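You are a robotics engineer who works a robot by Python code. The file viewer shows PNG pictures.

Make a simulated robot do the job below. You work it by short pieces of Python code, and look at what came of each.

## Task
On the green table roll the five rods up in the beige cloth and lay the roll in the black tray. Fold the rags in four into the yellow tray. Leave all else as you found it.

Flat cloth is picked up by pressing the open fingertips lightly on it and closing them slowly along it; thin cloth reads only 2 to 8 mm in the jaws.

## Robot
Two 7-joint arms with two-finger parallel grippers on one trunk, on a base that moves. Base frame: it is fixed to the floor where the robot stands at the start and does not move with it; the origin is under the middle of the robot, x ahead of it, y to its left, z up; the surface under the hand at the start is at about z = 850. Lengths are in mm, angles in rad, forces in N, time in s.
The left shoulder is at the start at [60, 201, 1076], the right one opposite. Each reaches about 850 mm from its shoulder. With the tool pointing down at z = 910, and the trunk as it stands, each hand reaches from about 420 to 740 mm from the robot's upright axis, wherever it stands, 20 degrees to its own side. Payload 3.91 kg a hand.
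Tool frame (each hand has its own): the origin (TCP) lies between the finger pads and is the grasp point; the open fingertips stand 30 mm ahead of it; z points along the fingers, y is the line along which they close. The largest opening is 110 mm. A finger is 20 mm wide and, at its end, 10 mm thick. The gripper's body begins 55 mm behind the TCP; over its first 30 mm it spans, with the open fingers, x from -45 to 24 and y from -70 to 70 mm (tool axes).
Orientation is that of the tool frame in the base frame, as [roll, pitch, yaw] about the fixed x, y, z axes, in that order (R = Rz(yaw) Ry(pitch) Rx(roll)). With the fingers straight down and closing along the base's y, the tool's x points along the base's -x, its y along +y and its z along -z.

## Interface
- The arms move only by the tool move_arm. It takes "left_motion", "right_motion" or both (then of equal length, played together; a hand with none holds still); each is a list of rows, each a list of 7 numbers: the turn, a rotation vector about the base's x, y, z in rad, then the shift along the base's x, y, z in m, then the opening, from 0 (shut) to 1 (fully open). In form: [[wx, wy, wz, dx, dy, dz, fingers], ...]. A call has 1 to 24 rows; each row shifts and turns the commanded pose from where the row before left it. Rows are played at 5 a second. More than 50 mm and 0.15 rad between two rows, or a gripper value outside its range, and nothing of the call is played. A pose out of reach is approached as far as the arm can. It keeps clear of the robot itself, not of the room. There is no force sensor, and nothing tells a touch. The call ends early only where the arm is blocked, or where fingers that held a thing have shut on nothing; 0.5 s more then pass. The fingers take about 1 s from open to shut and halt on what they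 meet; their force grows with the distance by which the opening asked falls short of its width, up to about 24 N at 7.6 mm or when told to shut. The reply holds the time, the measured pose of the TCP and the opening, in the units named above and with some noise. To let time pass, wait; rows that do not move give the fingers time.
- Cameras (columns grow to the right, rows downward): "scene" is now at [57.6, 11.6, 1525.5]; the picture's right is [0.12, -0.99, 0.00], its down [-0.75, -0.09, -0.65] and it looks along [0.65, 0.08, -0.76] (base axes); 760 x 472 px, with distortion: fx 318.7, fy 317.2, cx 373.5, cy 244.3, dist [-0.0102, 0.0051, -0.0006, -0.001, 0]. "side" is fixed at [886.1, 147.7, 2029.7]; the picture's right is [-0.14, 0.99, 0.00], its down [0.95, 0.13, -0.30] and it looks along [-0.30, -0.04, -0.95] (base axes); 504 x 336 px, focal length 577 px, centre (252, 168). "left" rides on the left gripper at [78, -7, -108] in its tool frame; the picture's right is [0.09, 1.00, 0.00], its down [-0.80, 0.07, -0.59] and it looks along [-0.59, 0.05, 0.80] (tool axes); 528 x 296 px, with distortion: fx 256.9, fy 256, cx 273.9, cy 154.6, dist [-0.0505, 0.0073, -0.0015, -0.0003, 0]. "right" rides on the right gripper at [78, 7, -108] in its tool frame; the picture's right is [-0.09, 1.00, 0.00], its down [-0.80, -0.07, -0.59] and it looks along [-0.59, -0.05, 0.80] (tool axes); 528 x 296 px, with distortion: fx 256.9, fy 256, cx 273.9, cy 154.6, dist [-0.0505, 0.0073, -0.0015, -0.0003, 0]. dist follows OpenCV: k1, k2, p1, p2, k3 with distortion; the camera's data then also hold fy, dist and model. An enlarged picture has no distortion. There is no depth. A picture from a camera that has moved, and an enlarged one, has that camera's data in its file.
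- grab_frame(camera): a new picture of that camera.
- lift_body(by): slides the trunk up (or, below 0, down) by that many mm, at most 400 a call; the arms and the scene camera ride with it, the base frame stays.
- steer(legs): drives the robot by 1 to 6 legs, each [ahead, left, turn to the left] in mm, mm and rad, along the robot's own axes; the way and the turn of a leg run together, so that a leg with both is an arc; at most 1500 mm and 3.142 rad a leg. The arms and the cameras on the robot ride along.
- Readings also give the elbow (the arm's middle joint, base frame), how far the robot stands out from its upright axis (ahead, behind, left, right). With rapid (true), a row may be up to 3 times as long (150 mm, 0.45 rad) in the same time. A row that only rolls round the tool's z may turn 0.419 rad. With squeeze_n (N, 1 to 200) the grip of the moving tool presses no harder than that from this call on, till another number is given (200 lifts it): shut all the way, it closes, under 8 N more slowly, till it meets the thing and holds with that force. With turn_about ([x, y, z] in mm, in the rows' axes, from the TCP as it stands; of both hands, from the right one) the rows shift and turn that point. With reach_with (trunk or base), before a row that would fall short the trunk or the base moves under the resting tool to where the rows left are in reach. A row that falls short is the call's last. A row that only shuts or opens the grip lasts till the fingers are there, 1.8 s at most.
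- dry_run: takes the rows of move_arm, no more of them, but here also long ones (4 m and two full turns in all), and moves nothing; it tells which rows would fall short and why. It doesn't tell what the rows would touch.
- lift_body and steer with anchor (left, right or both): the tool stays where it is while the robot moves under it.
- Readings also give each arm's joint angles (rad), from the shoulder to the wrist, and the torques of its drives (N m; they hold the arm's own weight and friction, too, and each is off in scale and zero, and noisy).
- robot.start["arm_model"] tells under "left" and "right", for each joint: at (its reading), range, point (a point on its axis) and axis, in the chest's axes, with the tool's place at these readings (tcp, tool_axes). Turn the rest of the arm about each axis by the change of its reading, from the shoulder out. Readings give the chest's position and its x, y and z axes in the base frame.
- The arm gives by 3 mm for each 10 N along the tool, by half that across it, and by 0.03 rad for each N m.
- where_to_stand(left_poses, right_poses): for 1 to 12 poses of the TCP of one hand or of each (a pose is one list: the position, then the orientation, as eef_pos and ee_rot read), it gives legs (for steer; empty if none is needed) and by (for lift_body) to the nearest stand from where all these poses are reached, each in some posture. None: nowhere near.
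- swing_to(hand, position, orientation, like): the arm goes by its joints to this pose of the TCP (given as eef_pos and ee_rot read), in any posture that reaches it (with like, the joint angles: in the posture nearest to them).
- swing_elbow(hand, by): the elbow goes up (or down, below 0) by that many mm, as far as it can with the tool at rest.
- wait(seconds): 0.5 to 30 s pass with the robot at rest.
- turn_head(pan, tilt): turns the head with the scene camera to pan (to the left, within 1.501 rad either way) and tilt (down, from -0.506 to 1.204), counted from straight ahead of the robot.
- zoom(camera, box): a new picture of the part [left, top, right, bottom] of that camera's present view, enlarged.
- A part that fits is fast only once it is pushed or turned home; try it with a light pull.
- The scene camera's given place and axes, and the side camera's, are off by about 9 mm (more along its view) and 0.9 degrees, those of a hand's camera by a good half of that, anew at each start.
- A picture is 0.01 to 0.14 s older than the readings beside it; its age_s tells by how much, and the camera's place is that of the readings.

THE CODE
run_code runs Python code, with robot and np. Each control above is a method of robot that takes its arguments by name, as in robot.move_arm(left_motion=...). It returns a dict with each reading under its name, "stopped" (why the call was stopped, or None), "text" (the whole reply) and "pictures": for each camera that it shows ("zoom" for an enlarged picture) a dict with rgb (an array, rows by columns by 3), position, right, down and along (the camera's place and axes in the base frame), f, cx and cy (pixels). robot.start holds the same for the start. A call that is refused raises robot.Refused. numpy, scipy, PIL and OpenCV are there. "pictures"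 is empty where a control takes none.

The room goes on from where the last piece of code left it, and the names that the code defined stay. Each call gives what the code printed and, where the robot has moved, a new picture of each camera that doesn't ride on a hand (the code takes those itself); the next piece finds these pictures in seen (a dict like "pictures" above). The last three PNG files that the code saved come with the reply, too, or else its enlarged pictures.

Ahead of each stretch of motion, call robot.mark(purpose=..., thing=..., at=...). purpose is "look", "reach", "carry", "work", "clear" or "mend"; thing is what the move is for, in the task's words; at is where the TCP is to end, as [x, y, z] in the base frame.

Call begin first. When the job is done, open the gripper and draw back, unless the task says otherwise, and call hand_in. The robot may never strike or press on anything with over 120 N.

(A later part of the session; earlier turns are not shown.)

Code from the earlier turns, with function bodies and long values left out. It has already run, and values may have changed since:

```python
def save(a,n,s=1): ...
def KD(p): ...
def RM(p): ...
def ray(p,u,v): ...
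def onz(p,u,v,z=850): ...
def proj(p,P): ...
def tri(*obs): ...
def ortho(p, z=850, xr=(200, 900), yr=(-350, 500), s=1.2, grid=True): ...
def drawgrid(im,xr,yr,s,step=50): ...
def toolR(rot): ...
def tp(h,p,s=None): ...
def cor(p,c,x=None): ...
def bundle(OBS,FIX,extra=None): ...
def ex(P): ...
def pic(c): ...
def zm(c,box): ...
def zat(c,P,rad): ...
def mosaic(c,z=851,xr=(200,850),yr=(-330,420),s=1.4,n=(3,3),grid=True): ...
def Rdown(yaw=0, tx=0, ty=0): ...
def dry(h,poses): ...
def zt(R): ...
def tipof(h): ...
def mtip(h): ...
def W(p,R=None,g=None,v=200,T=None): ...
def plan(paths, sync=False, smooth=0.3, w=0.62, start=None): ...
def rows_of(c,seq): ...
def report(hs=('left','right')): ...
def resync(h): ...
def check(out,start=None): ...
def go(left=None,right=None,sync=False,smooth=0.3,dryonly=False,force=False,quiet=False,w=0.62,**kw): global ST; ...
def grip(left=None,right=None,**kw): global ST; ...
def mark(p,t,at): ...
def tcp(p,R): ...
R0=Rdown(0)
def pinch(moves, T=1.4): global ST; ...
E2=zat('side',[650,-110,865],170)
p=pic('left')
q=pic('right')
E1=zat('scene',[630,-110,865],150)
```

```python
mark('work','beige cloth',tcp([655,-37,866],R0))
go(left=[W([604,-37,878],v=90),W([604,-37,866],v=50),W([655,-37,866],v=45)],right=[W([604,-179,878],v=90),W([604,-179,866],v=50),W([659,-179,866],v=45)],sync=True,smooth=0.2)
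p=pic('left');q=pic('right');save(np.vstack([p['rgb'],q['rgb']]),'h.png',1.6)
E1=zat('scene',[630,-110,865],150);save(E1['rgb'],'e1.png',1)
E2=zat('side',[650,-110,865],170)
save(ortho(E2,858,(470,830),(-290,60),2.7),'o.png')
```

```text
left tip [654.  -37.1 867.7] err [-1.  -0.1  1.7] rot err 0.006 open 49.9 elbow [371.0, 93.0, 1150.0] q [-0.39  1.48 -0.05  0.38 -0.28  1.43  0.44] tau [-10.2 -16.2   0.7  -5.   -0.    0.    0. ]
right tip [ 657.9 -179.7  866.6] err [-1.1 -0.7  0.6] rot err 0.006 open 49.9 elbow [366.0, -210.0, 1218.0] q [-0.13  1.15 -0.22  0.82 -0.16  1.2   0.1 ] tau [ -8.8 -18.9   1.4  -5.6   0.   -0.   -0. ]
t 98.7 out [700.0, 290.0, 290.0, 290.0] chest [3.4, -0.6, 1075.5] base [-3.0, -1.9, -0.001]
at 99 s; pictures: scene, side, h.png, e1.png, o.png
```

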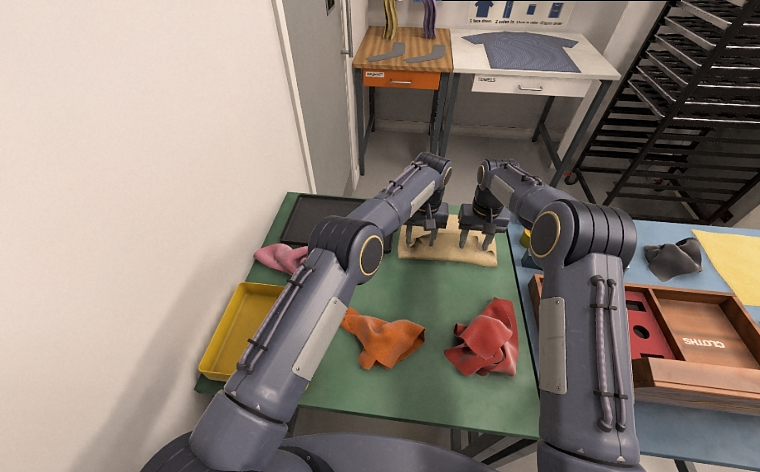

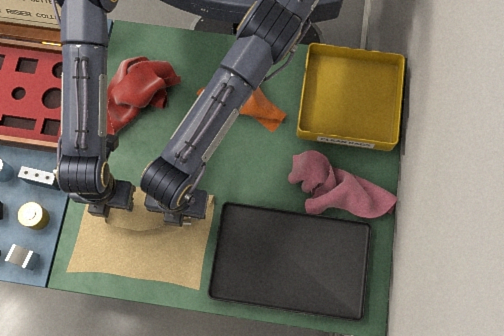

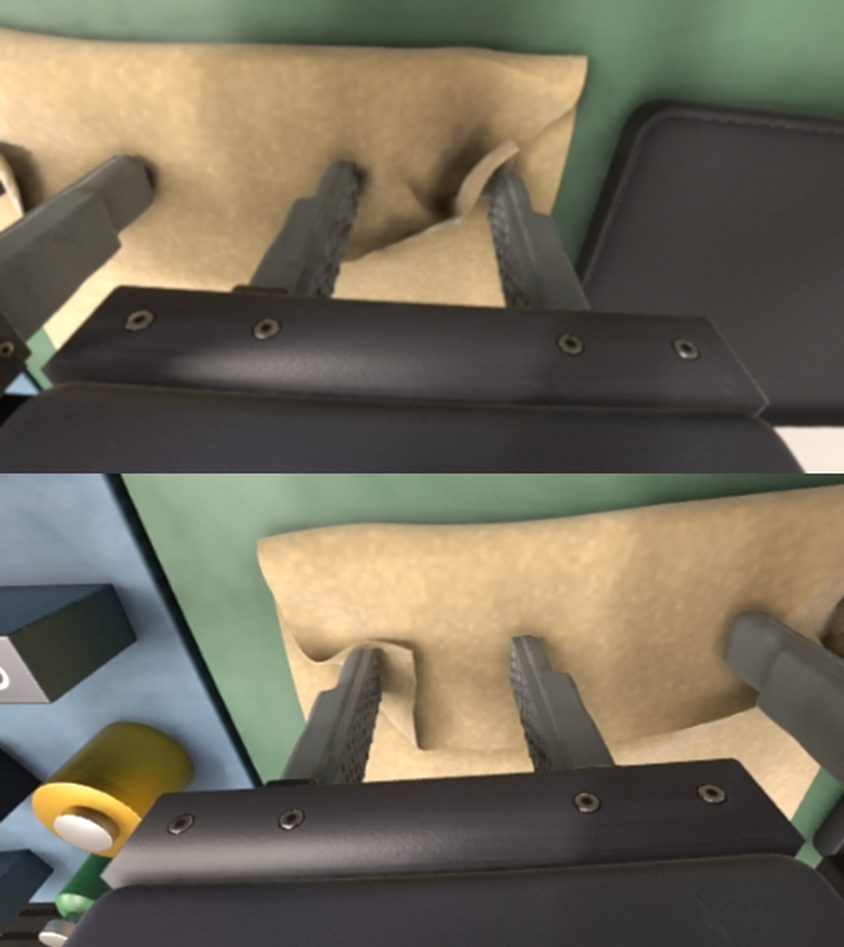

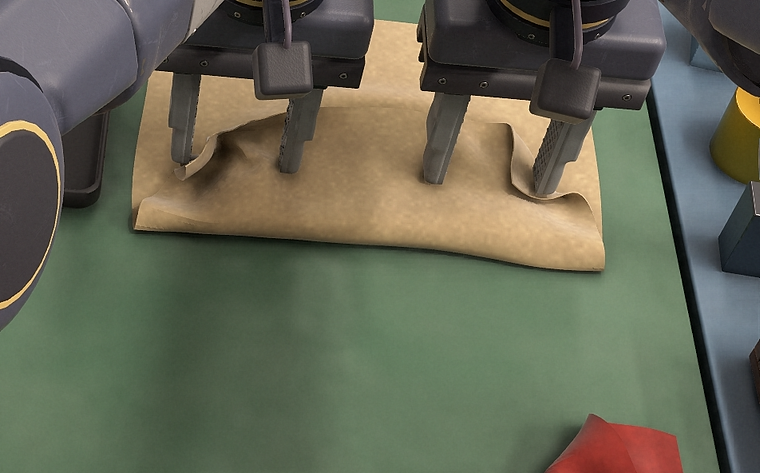

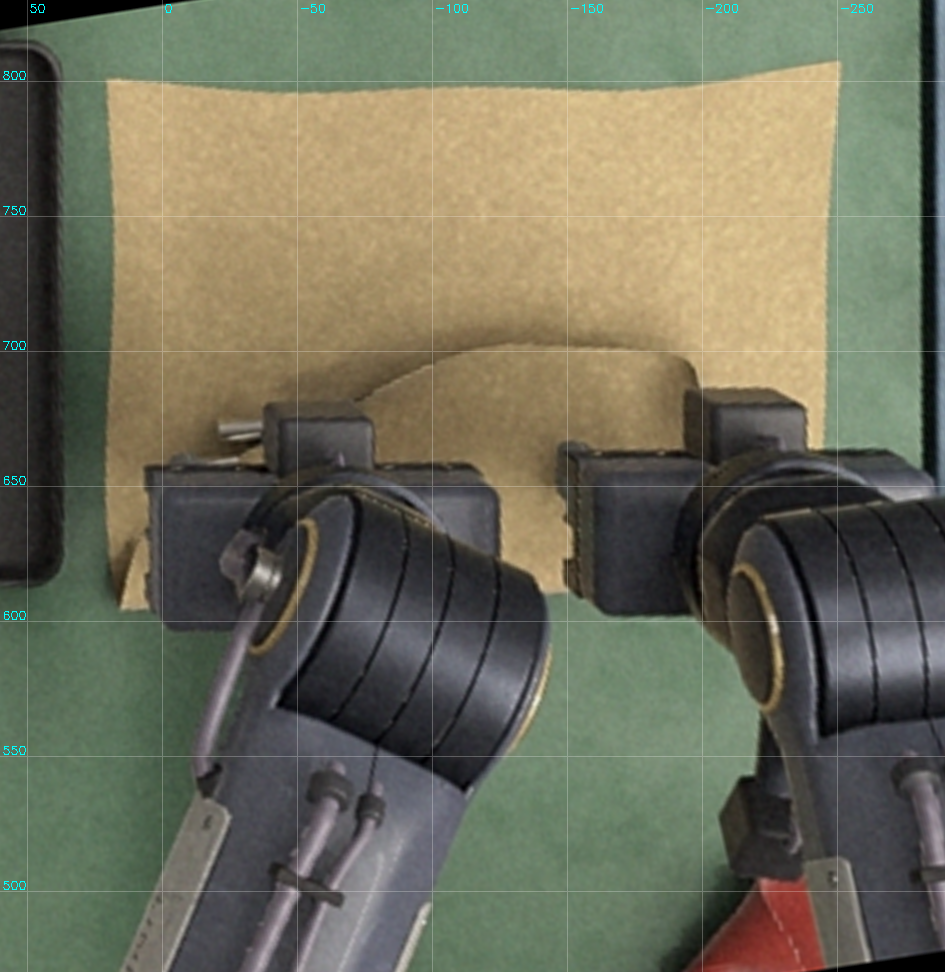

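```python
RTl=Rdown(0,0,-14);RTr=Rdown(0,0,-6)
mark('work','beige cloth',tcp([706,-48,885],RTl))
go(left=[W([658,-37,874],Rdown(0,0,-3),v=40),W([690,-42,884],Rdown(0,0,-11),v=70),W([706,-45,886],RTl,v=70)],right=[W([664,-179,873],v=40),W([695,-181,884],v=70),W([712,-182,886],RTr,v=70)],sync=True,smooth=0.2)
p=pic('left');q=pic('right');save(np.vstack([p['rgb'],q['rgb']]),'h.png',1.6)
E1=zat('scene',[650,-110,865],150);save(E1['rgb'],'e1.png',1)
```

```text
left tip [705.3 -44.9 887.1] err [-0.7  0.1  1.1] rot err 0.004 open 49.9 elbow [366.0, 88.0, 1163.0] q [-0.42  1.44 -0.1   0.42 -0.34  1.2   0.48] tau [-11.  -16.6   0.5  -5.   -0.2  -0.3   0. ]
right tip [ 711.1 -183.4  886.7] err [-0.9 -1.4  0.7] rot err 0.002 open 49.9 elbow [379.0, -205.0, 1189.0] q [-0.11  1.25 -0.21  0.56 -0.16  1.25  0.08] tau [ -9.4 -19.1   1.6  -6.8   0.   -0.1   0. ]
t 100.6 out [750.0, 290.0, 290.0, 290.0] chest [3.7, -0.6, 1075.5] base [-3.0, -1.9, -0.001]
at 101 s; pictures: scene, side, h.png, e1.png
```

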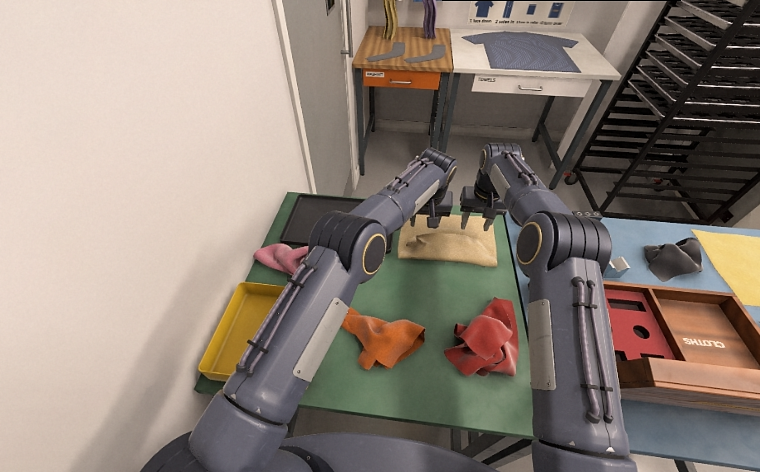

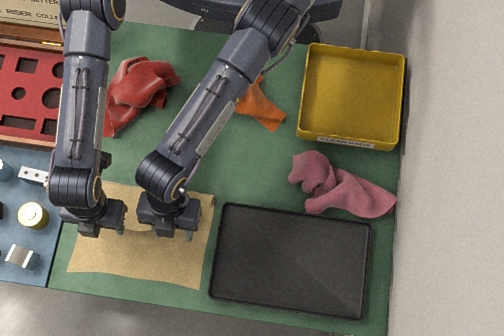

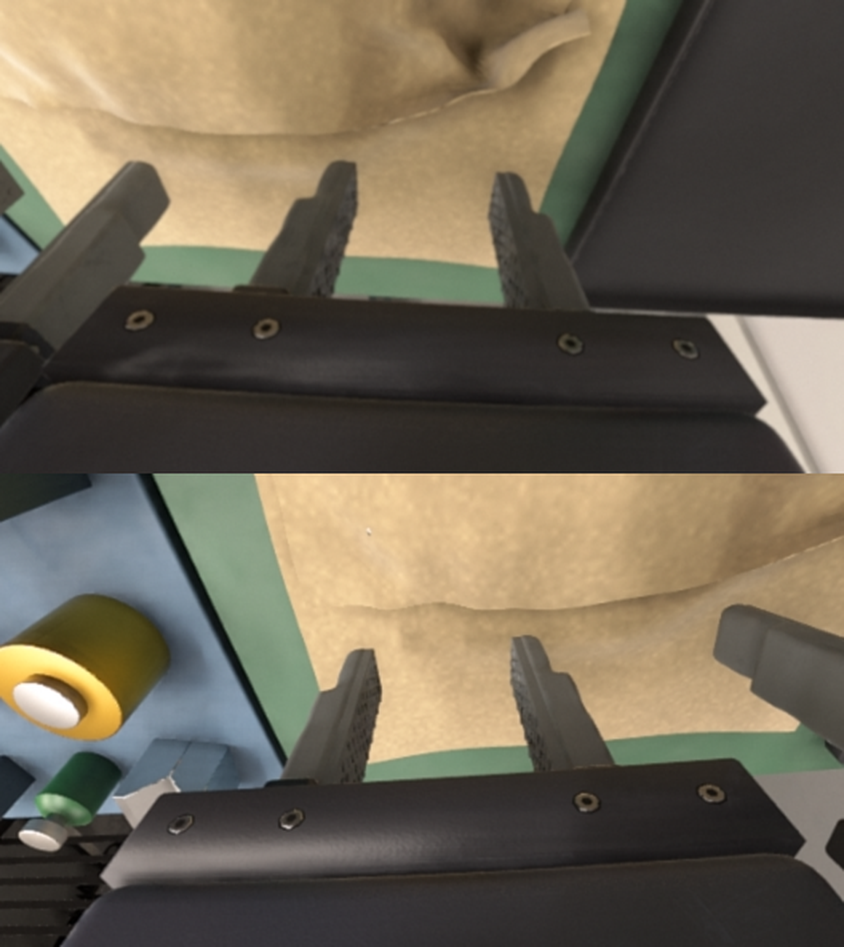

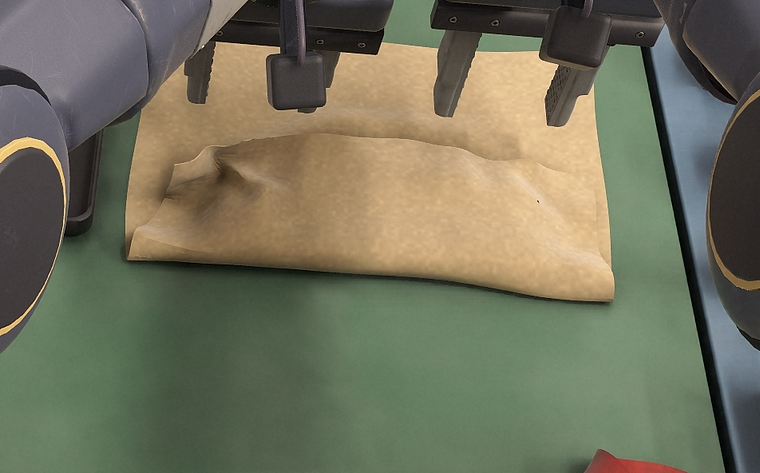

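```python
mark('work','beige cloth',tcp([652,-45,853.5],R0))
go(left=[W([702,-45,855],Rdown(0,0,-11),v=60),W([690,-45,854.5],Rdown(0,0,-8),v=40),W([654,-45,853],R0,v=40)],
   right=[W([706,-182,853.5],Rdown(0,0,-2),v=60),W([696,-182,853],R0,v=40),W([656,-182,853],R0,v=40)],sync=True,smooth=0.2)
p=pic('left');q=pic('right');save(np.vstack([p['rgb'],q['rgb']]),'h.png',1.6)
E1=zat('scene',[620,-110,865],150);save(E1['rgb'],'e1.png',1)
E2=zat('side',[650,-110,865],170)
save(ortho(E2,858,(470,830),(-290,60),2.7),'o.png')
```

```text
left tip [653.1 -44.9 854.2] err [-0.9  0.1  1.2] rot err 0.006 open 49.9 elbow [371.0, 89.0, 1144.0] q [-0.39  1.49 -0.06  0.39 -0.28  1.4   0.45] tau [-10.4 -15.9   0.6  -5.   -0.    0.1   0. ]
right tip [ 654.3 -183.3  854. ] err [-1.7 -1.3  1. ] rot err 0.006 open 49.9 elbow [366.0, -212.0, 1219.0] q [-0.13  1.15 -0.22  0.87 -0.16  1.14  0.11] tau [ -8.6 -18.1   1.6  -5.7   0.    0.2  -0. ]
t 103.2 out [700.0, 290.0, 290.0, 290.0] chest [3.5, -0.7, 1075.5] base [-3.0, -1.9, -0.001]
at 103 s; pictures: scene, side, h.png, e1.png, o.png
```

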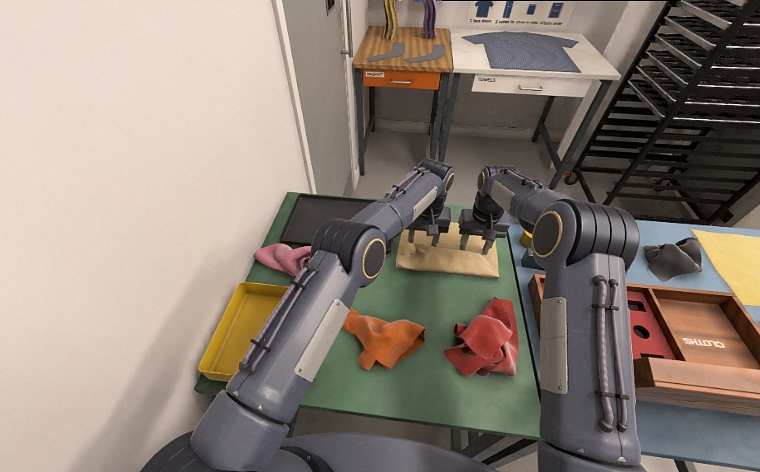

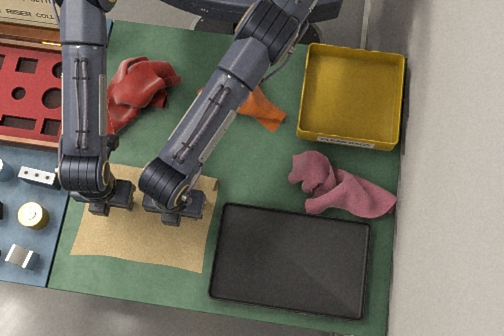

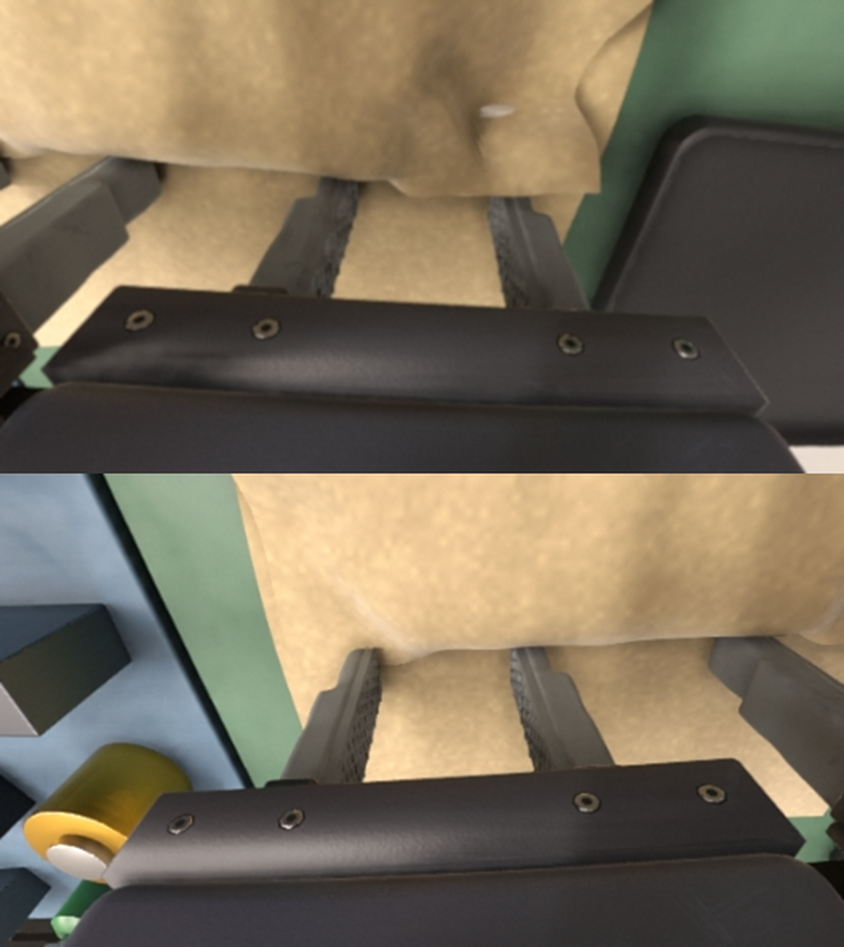

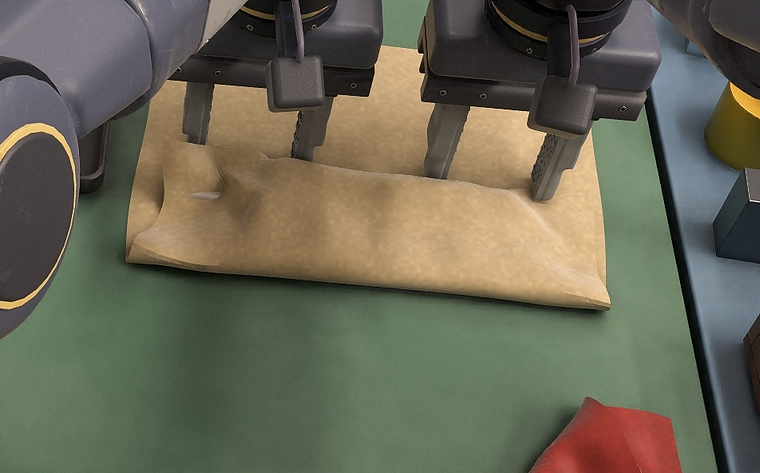

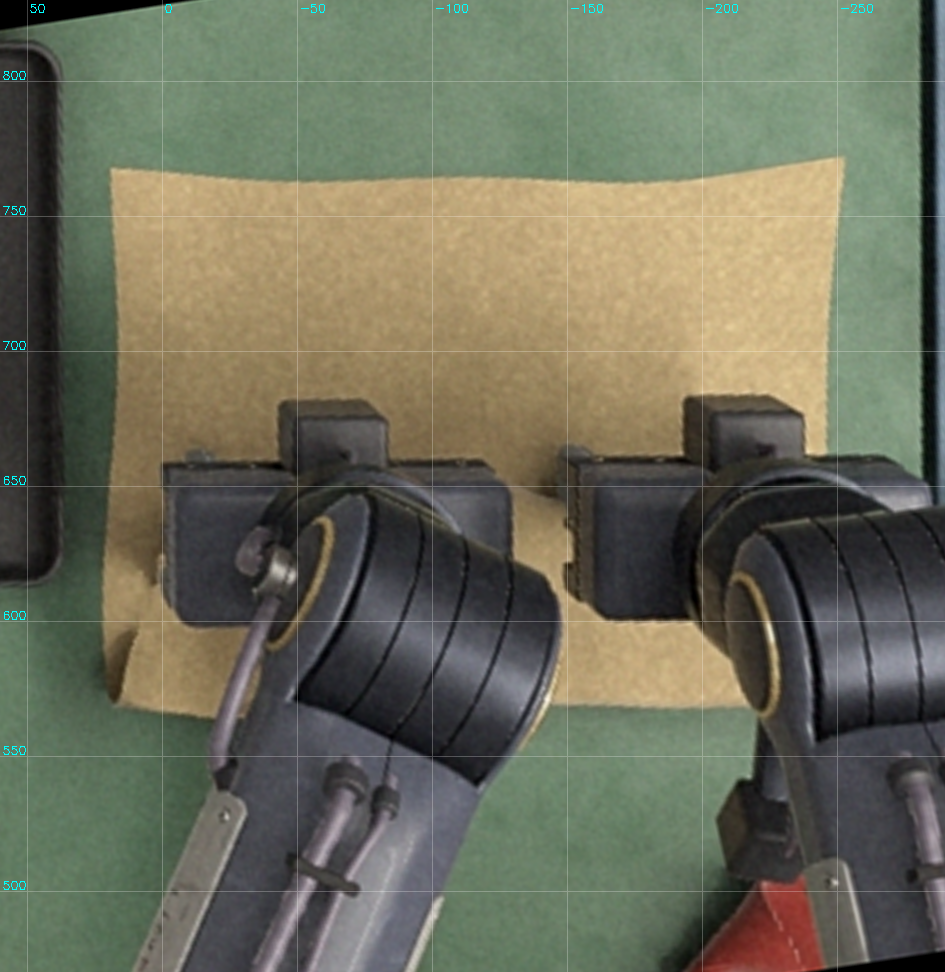

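```python
mark('work','beige cloth',tcp([604,-45,853],R0))
go(left=[W([604,-45,853],v=45),W([612,-45,858],v=60),W([640,-40,882],v=100),W([700,-32,872],Rdown(0,0,-10),42,v=110)],
   right=[W([606,-182,853],v=45),W([614,-182,858],v=60),W([642,-184,882],v=100),W([702,-192,872],R0,42,v=110)],sync=True,smooth=0.2)
p=pic('left');q=pic('right');save(np.vstack([p['rgb'],q['rgb']]),'h.png',1.6)
E1=zat('scene',[600,-110,865],150);save(E1['rgb'],'e1.png',1)
E2=zat('side',[650,-110,865],170)
save(ortho(E2,852,(470,830),(-290,60),2.7),'o.png')
```

```text
left tip [699.1 -31.3 873.3] err [-0.9  0.7  1.3] rot err 0.004 open 41.9 elbow [373.0, 96.0, 1149.0] q [-0.38  1.48 -0.05  0.36 -0.35  1.28  0.44] tau [-10.9 -16.7   0.6  -4.9  -0.1  -0.3   0.1]
right tip [ 701.3 -193.1  872.6] err [-0.7 -1.1  0.6] rot err 0.006 open 42.1 elbow [389.0, -206.0, 1152.0] q [-0.07  1.35 -0.2   0.36 -0.15  1.44  0.04] tau [ -8.7 -20.    1.   -6.1   0.    0.   -0.1]
t 106.2 out [750.0, 290.0, 290.0, 290.0] chest [3.5, -0.5, 1075.6] base [-3.0, -1.9, -0.001]
at 106 s; pictures: scene, side, h.png, e1.png, o.png
```

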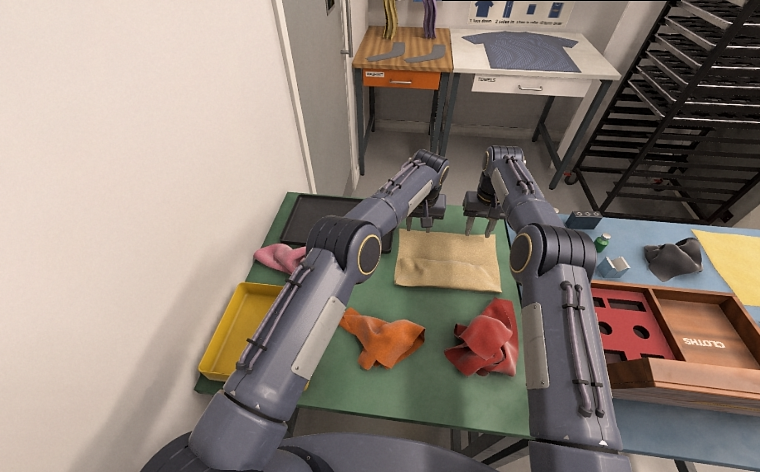

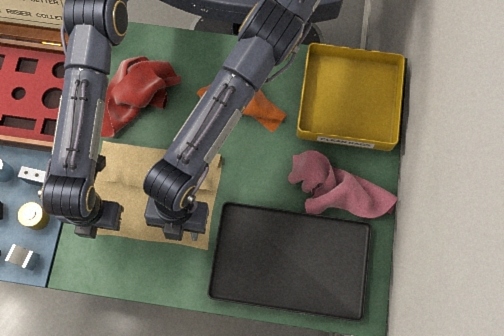

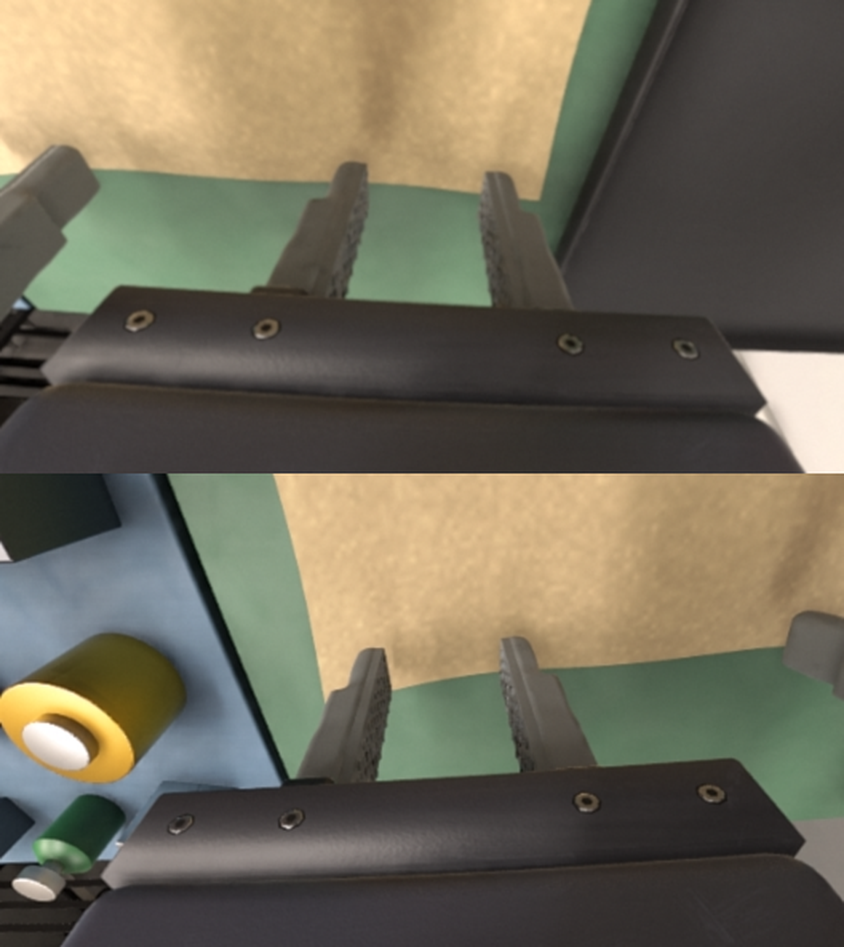

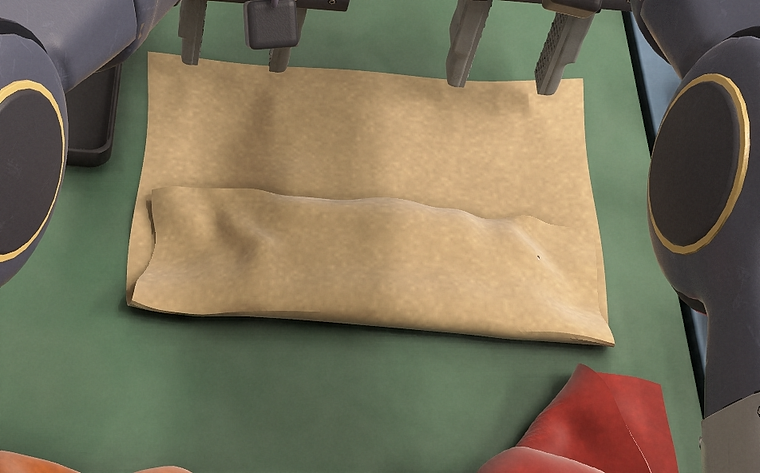

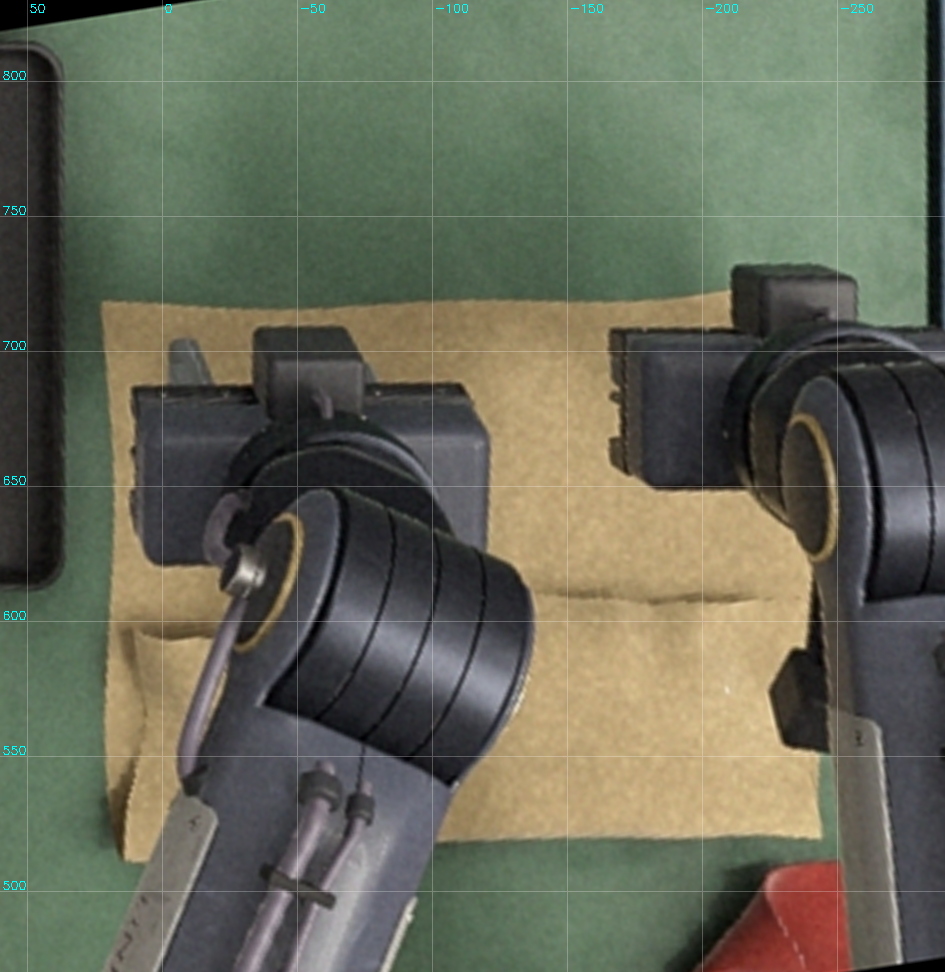

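```python
RTl=Rdown(0,0,-10);RTr=Rdown(0,0,-1.5)
mark('reach','beige cloth',tcp([705,-33,850],RTl))
go(left=[W([705,-25,857],RTl,v=50),W([705,-25,849.8],v=15)],right=[W([708,-199,856],RTr,v=50),W([708,-199,849],v=15)],sync=True,smooth=0.1)
pinch({'left':[0,-8,0],'right':[0,8,0]},T=2.0)
p=zm('left',[150,40,400,190]);q=zm('right',[150,40,400,190]);save(np.vstack([p['rgb'],q['rgb']]),'h.png',1.6)
E1=zat('scene',[620,-110,865],150);save(E1['rgb'],'e1.png',1)
```

```text
left tip [704.6 -25.4 853. ] err [-0.4 -0.4  3.2] rot err 0.007 open 41.9 elbow [377.0, 97.0, 1132.0] q [-0.35  1.52 -0.05  0.33 -0.35  1.26  0.43] tau [ -9.9 -14.4   0.4  -4.5   0.    0.    0. ]
right tip [ 707.3 -200.1  851.9] err [-0.7 -1.1  2.9] rot err 0.002 open 42.1 elbow [391.0, -210.0, 1145.1] q [-0.05  1.37 -0.2   0.39 -0.15  1.36  0.04] tau [ -8.  -17.7   1.3  -5.2   0.1  -0.2  -0.1]
t 107.5 out [750.0, 290.0, 290.0, 290.0] chest [3.1, -0.6, 1075.7] base [-3.0, -1.9, -0.001]
open 2.1 6.7 None
at 117 s; pictures: scene, side, h.png, e1.png
```

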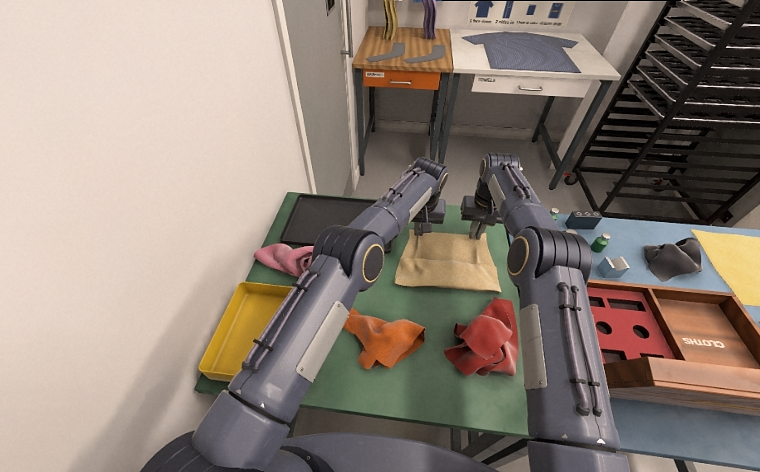

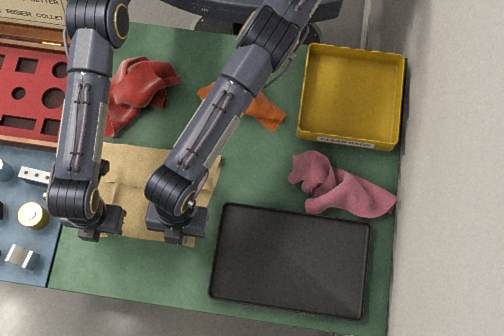

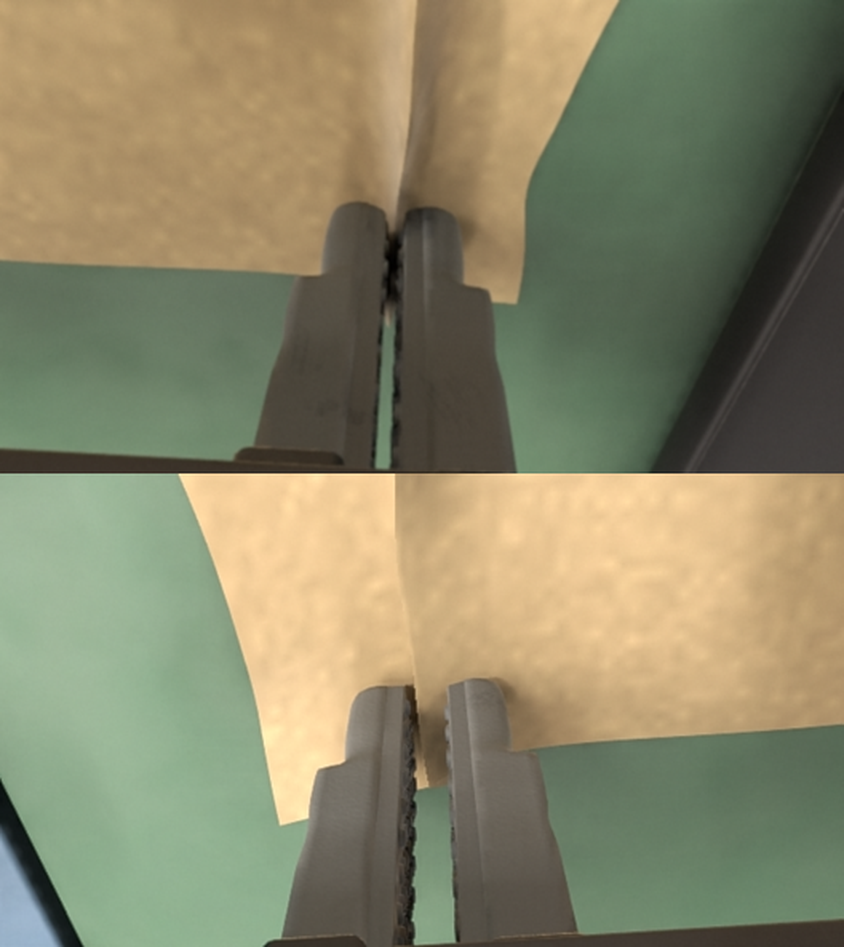

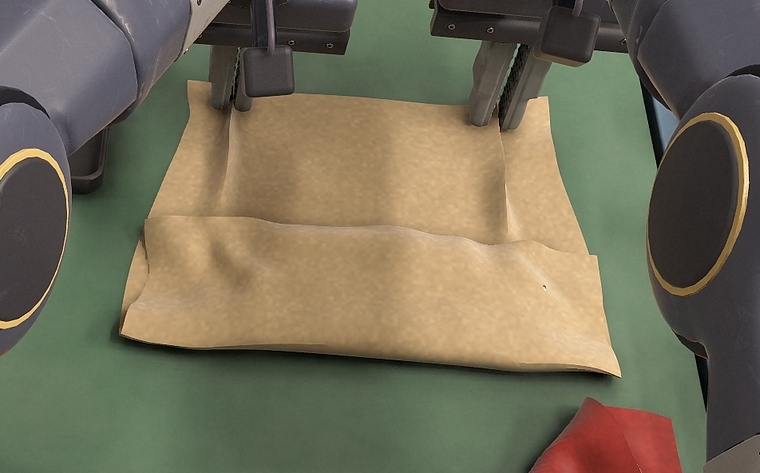

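```python
mark('work','beige cloth',tcp([704,-190,853],RTr))
go(left=[W([704,-34,853],T=0.4)],right=[W([707,-189,852],T=0.4)],sync=True,smooth=0.1)
```

```text
left tip [703.3 -35.5 854.3] err [-0.7 -1.5  1.3] rot err 0.009 open 2.1 elbow [375.0, 91.0, 1127.0] q [-0.37  1.54 -0.05  0.29 -0.35  1.28  0.44] tau [ -7.2 -17.   -0.4  -5.   -1.2   0.2   0. ]
right tip [ 706.7 -187.2  855.4] err [-0.3  1.8  3.4] rot err 0.006 open 2.1 elbow [390.0, -204.0, 1148.0] q [-0.07  1.36 -0.2   0.4  -0.15  1.36  0.05] tau [ -5.3 -18.5  -0.1  -5.3  -0.8   0.   -0.1]
t 117.7 out [750.0, 290.0, 290.0, 290.0] chest [3.2, -0.4, 1075.5] base [-3.0, -1.9, -0.001]
at 118 s; pictures: scene, side
```

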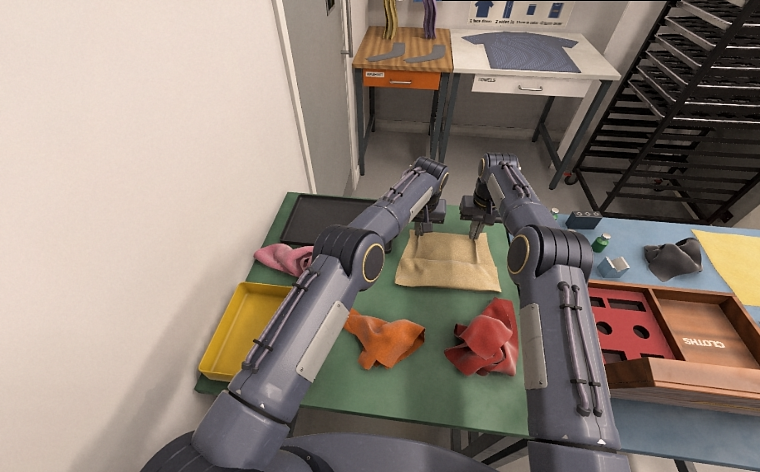

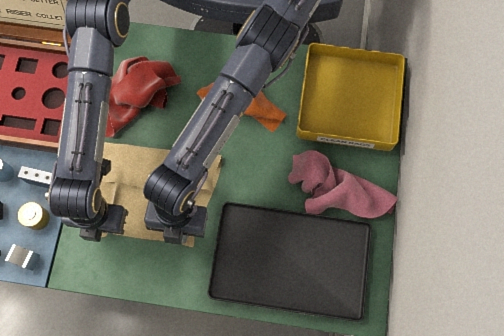

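```python
RT=Rdown(0,0,-10)
mark('work','beige cloth',tcp([548,-38,874],RT))
pts=[(700,868),(678,902),(640,924),(598,922),(565,898),(548,874)]
go(left=[W([x,-37.5,z],RT,v=90) for x,z in pts],right=[W([x+2,-185,z],RT if i>0 else None,v=90) for i,(x,z) in enumerate(pts)],sync=True)
p=pic('left');q=pic('right');save(np.vstack([p['rgb'],q['rgb']]),'h.png',1.6)
E1=zat('scene',[570,-110,865],150);save(E1['rgb'],'e1.png',1)
E2=zat('side',[600,-110,865],170)
save(ortho(E2,858,(440,720),(-290,60),2.7),'o.png')
```

```text
left tip [547.5 -37.8 874.9] err [-0.5 -0.3  0.9] rot err 0.007 open 2.1 elbow [304.0, 116.0, 1293.0] q [-0.56  1.03 -0.13  1.37 -0.4   0.79  0.76] tau [ -7.4 -12.5   1.1  -4.4  -0.1  -0.   -0. ]
right tip [ 549.  -186.   874.6] err [-1.  -1.   0.6] rot err 0.002 open 2.1 elbow [286.0, -227.0, 1326.0] q [-0.27  0.77 -0.3   1.63 -0.26  0.62  0.23] tau [ -6.8 -13.1   1.6  -4.4  -0.   -0.    0. ]
t 121.5 out [580.0, 290.0, 300.0, 290.0] chest [2.7, -0.6, 1075.5] base [-3.0, -1.9, -0.001]
at 122 s; pictures: scene, side, h.png, e1.png, o.png
```

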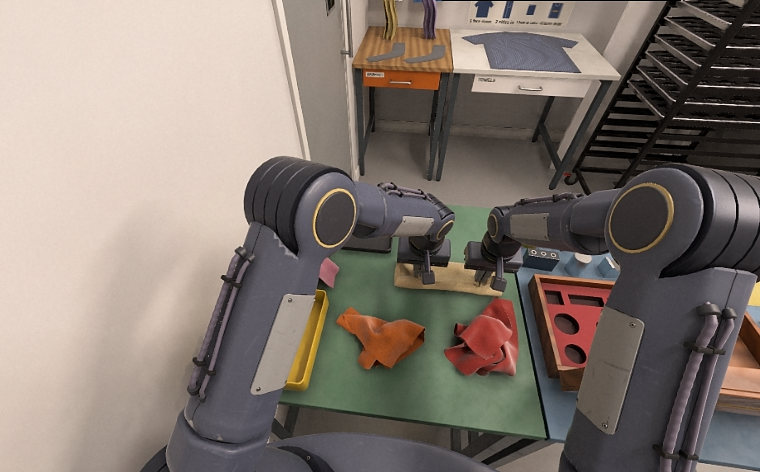

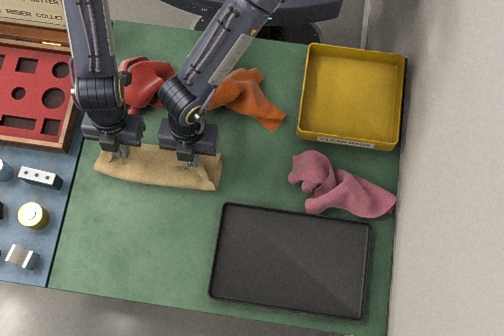

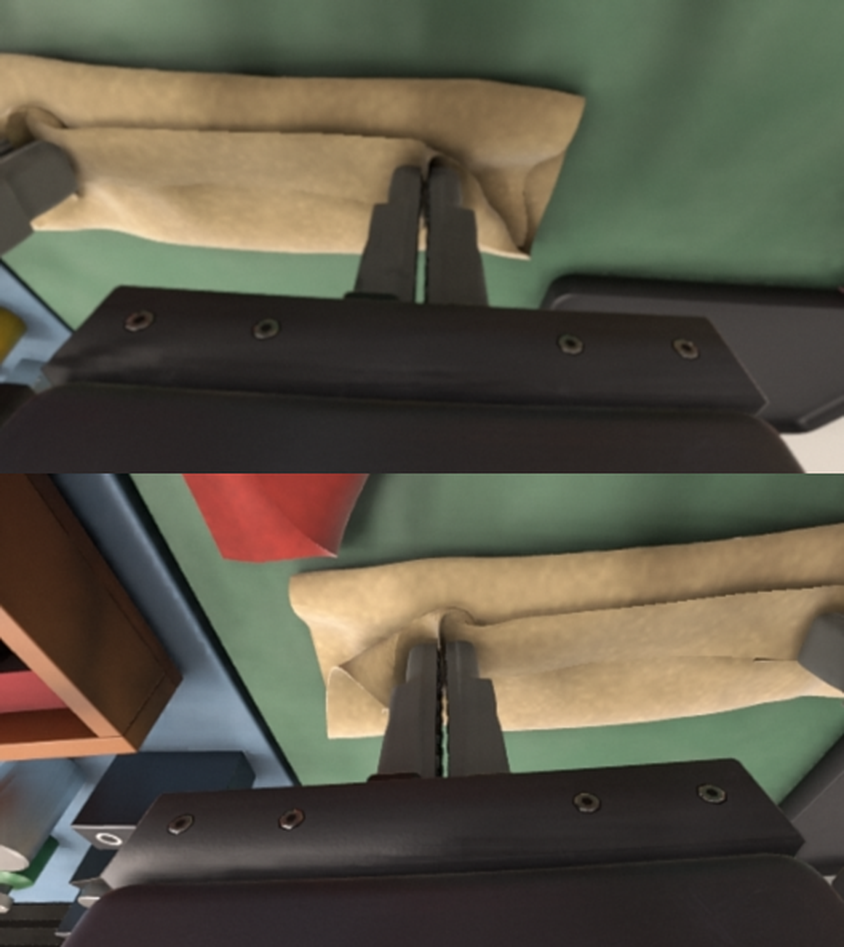

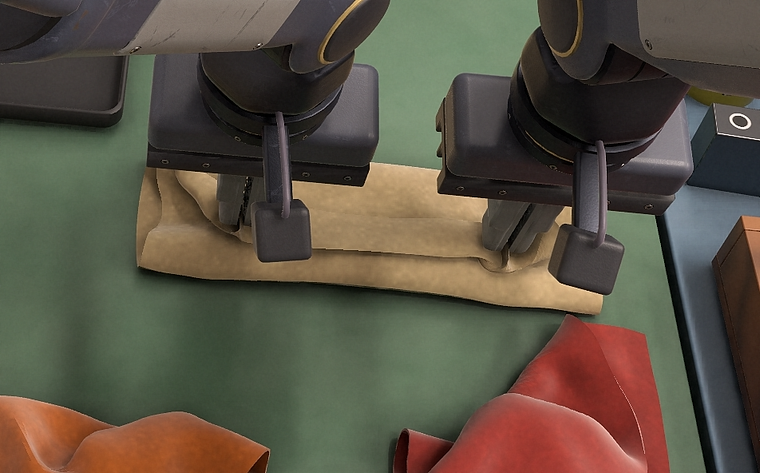

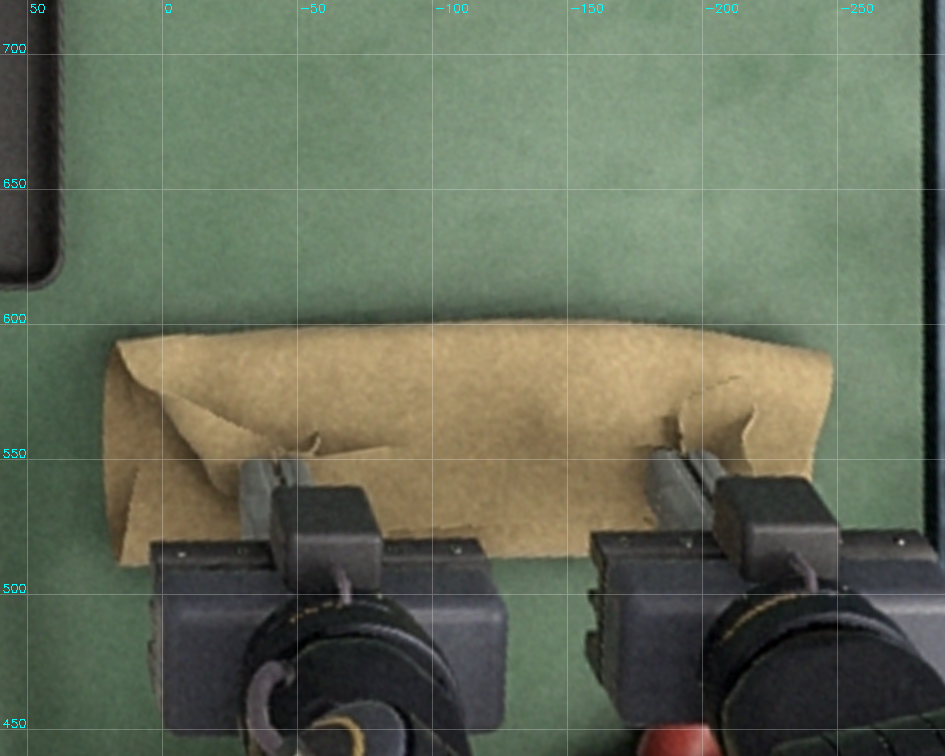

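```python
mark('work','beige cloth',tcp([531,-38,872],RT))
go(left=[W([531,-37.5,871.5],v=35)],right=[W([533,-185,871.5],v=35)],sync=True,smooth=0.2)
E2=zat('side',[600,-110,865],170);o1=ortho(E2,858,(460,640),(-290,60),2.7)
go(left=[W(None,g=50,T=0.6),W([545,-36,888],v=50)],right=[W(None,g=50,T=0.6),W([547,-186,888],v=50)],sync=True,smooth=0.1)
p=pic('left');q=pic('right');save(np.vstack([p['rgb'],q['rgb']]),'h.png',1.6)
E1=zat('scene',[570,-110,865],150);save(E1['rgb'],'e1.png',1)
E2=zat('side',[600,-110,865],170)
save(np.vstack([o1,ortho(E2,858,(460,640),(-290,60),2.7)]),'o.png')
```

```text
left tip [530.9 -37.5 872.6] err [-0.1 -0.   1.1] rot err 0.008 open 2.1 elbow [297.0, 115.0, 1301.0] q [-0.59  1.   -0.14  1.44 -0.4   0.75  0.79] tau [ -7.3 -11.8   0.9  -3.8  -0.    0.1   0. ]
right tip [ 532. -186.  873.] err [-1.  -1.   1.5] rot err 0.002 open 2.1 elbow [278.0, -227.0, 1333.0] q [-0.28  0.74 -0.32  1.7  -0.27  0.58  0.25] tau [ -6.4 -12.6   1.3  -3.7  -0.1   0.1   0. ]
t 122.6 out [560.0, 290.0, 300.0, 290.0] chest [2.5, -0.6, 1075.6] base [-3.0, -1.9, -0.001]
left tip [544.6 -35.9 888.7] err [-0.4  0.1  0.7] rot err 0.006 open 49.9 elbow [298.0, 120.0, 1301.0] q [-0.57  1.   -0.13  1.38 -0.39  0.82  0.75] tau [ -8.1 -12.5   1.   -4.2  -0.2  -0.2   0.1]
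right tip [ 546.  -187.3  888.6] err [-1.  -1.3  0.6] rot err 0.003 open 49.9 elbow [277.0, -230.0, 1333.0] q [-0.28  0.73 -0.3   1.63 -0.26  0.66  0.23] tau [ -6.4 -13.4   2.   -4.9   0.   -0.1  -0. ]
t 130.0 out [580.0, 290.0, 300.0, 290.0] chest [2.6, -0.6, 1075.5] base [-3.0, -1.9, -0.001]
at 130 s; pictures: scene, side, h.png, e1.png, o.png
```

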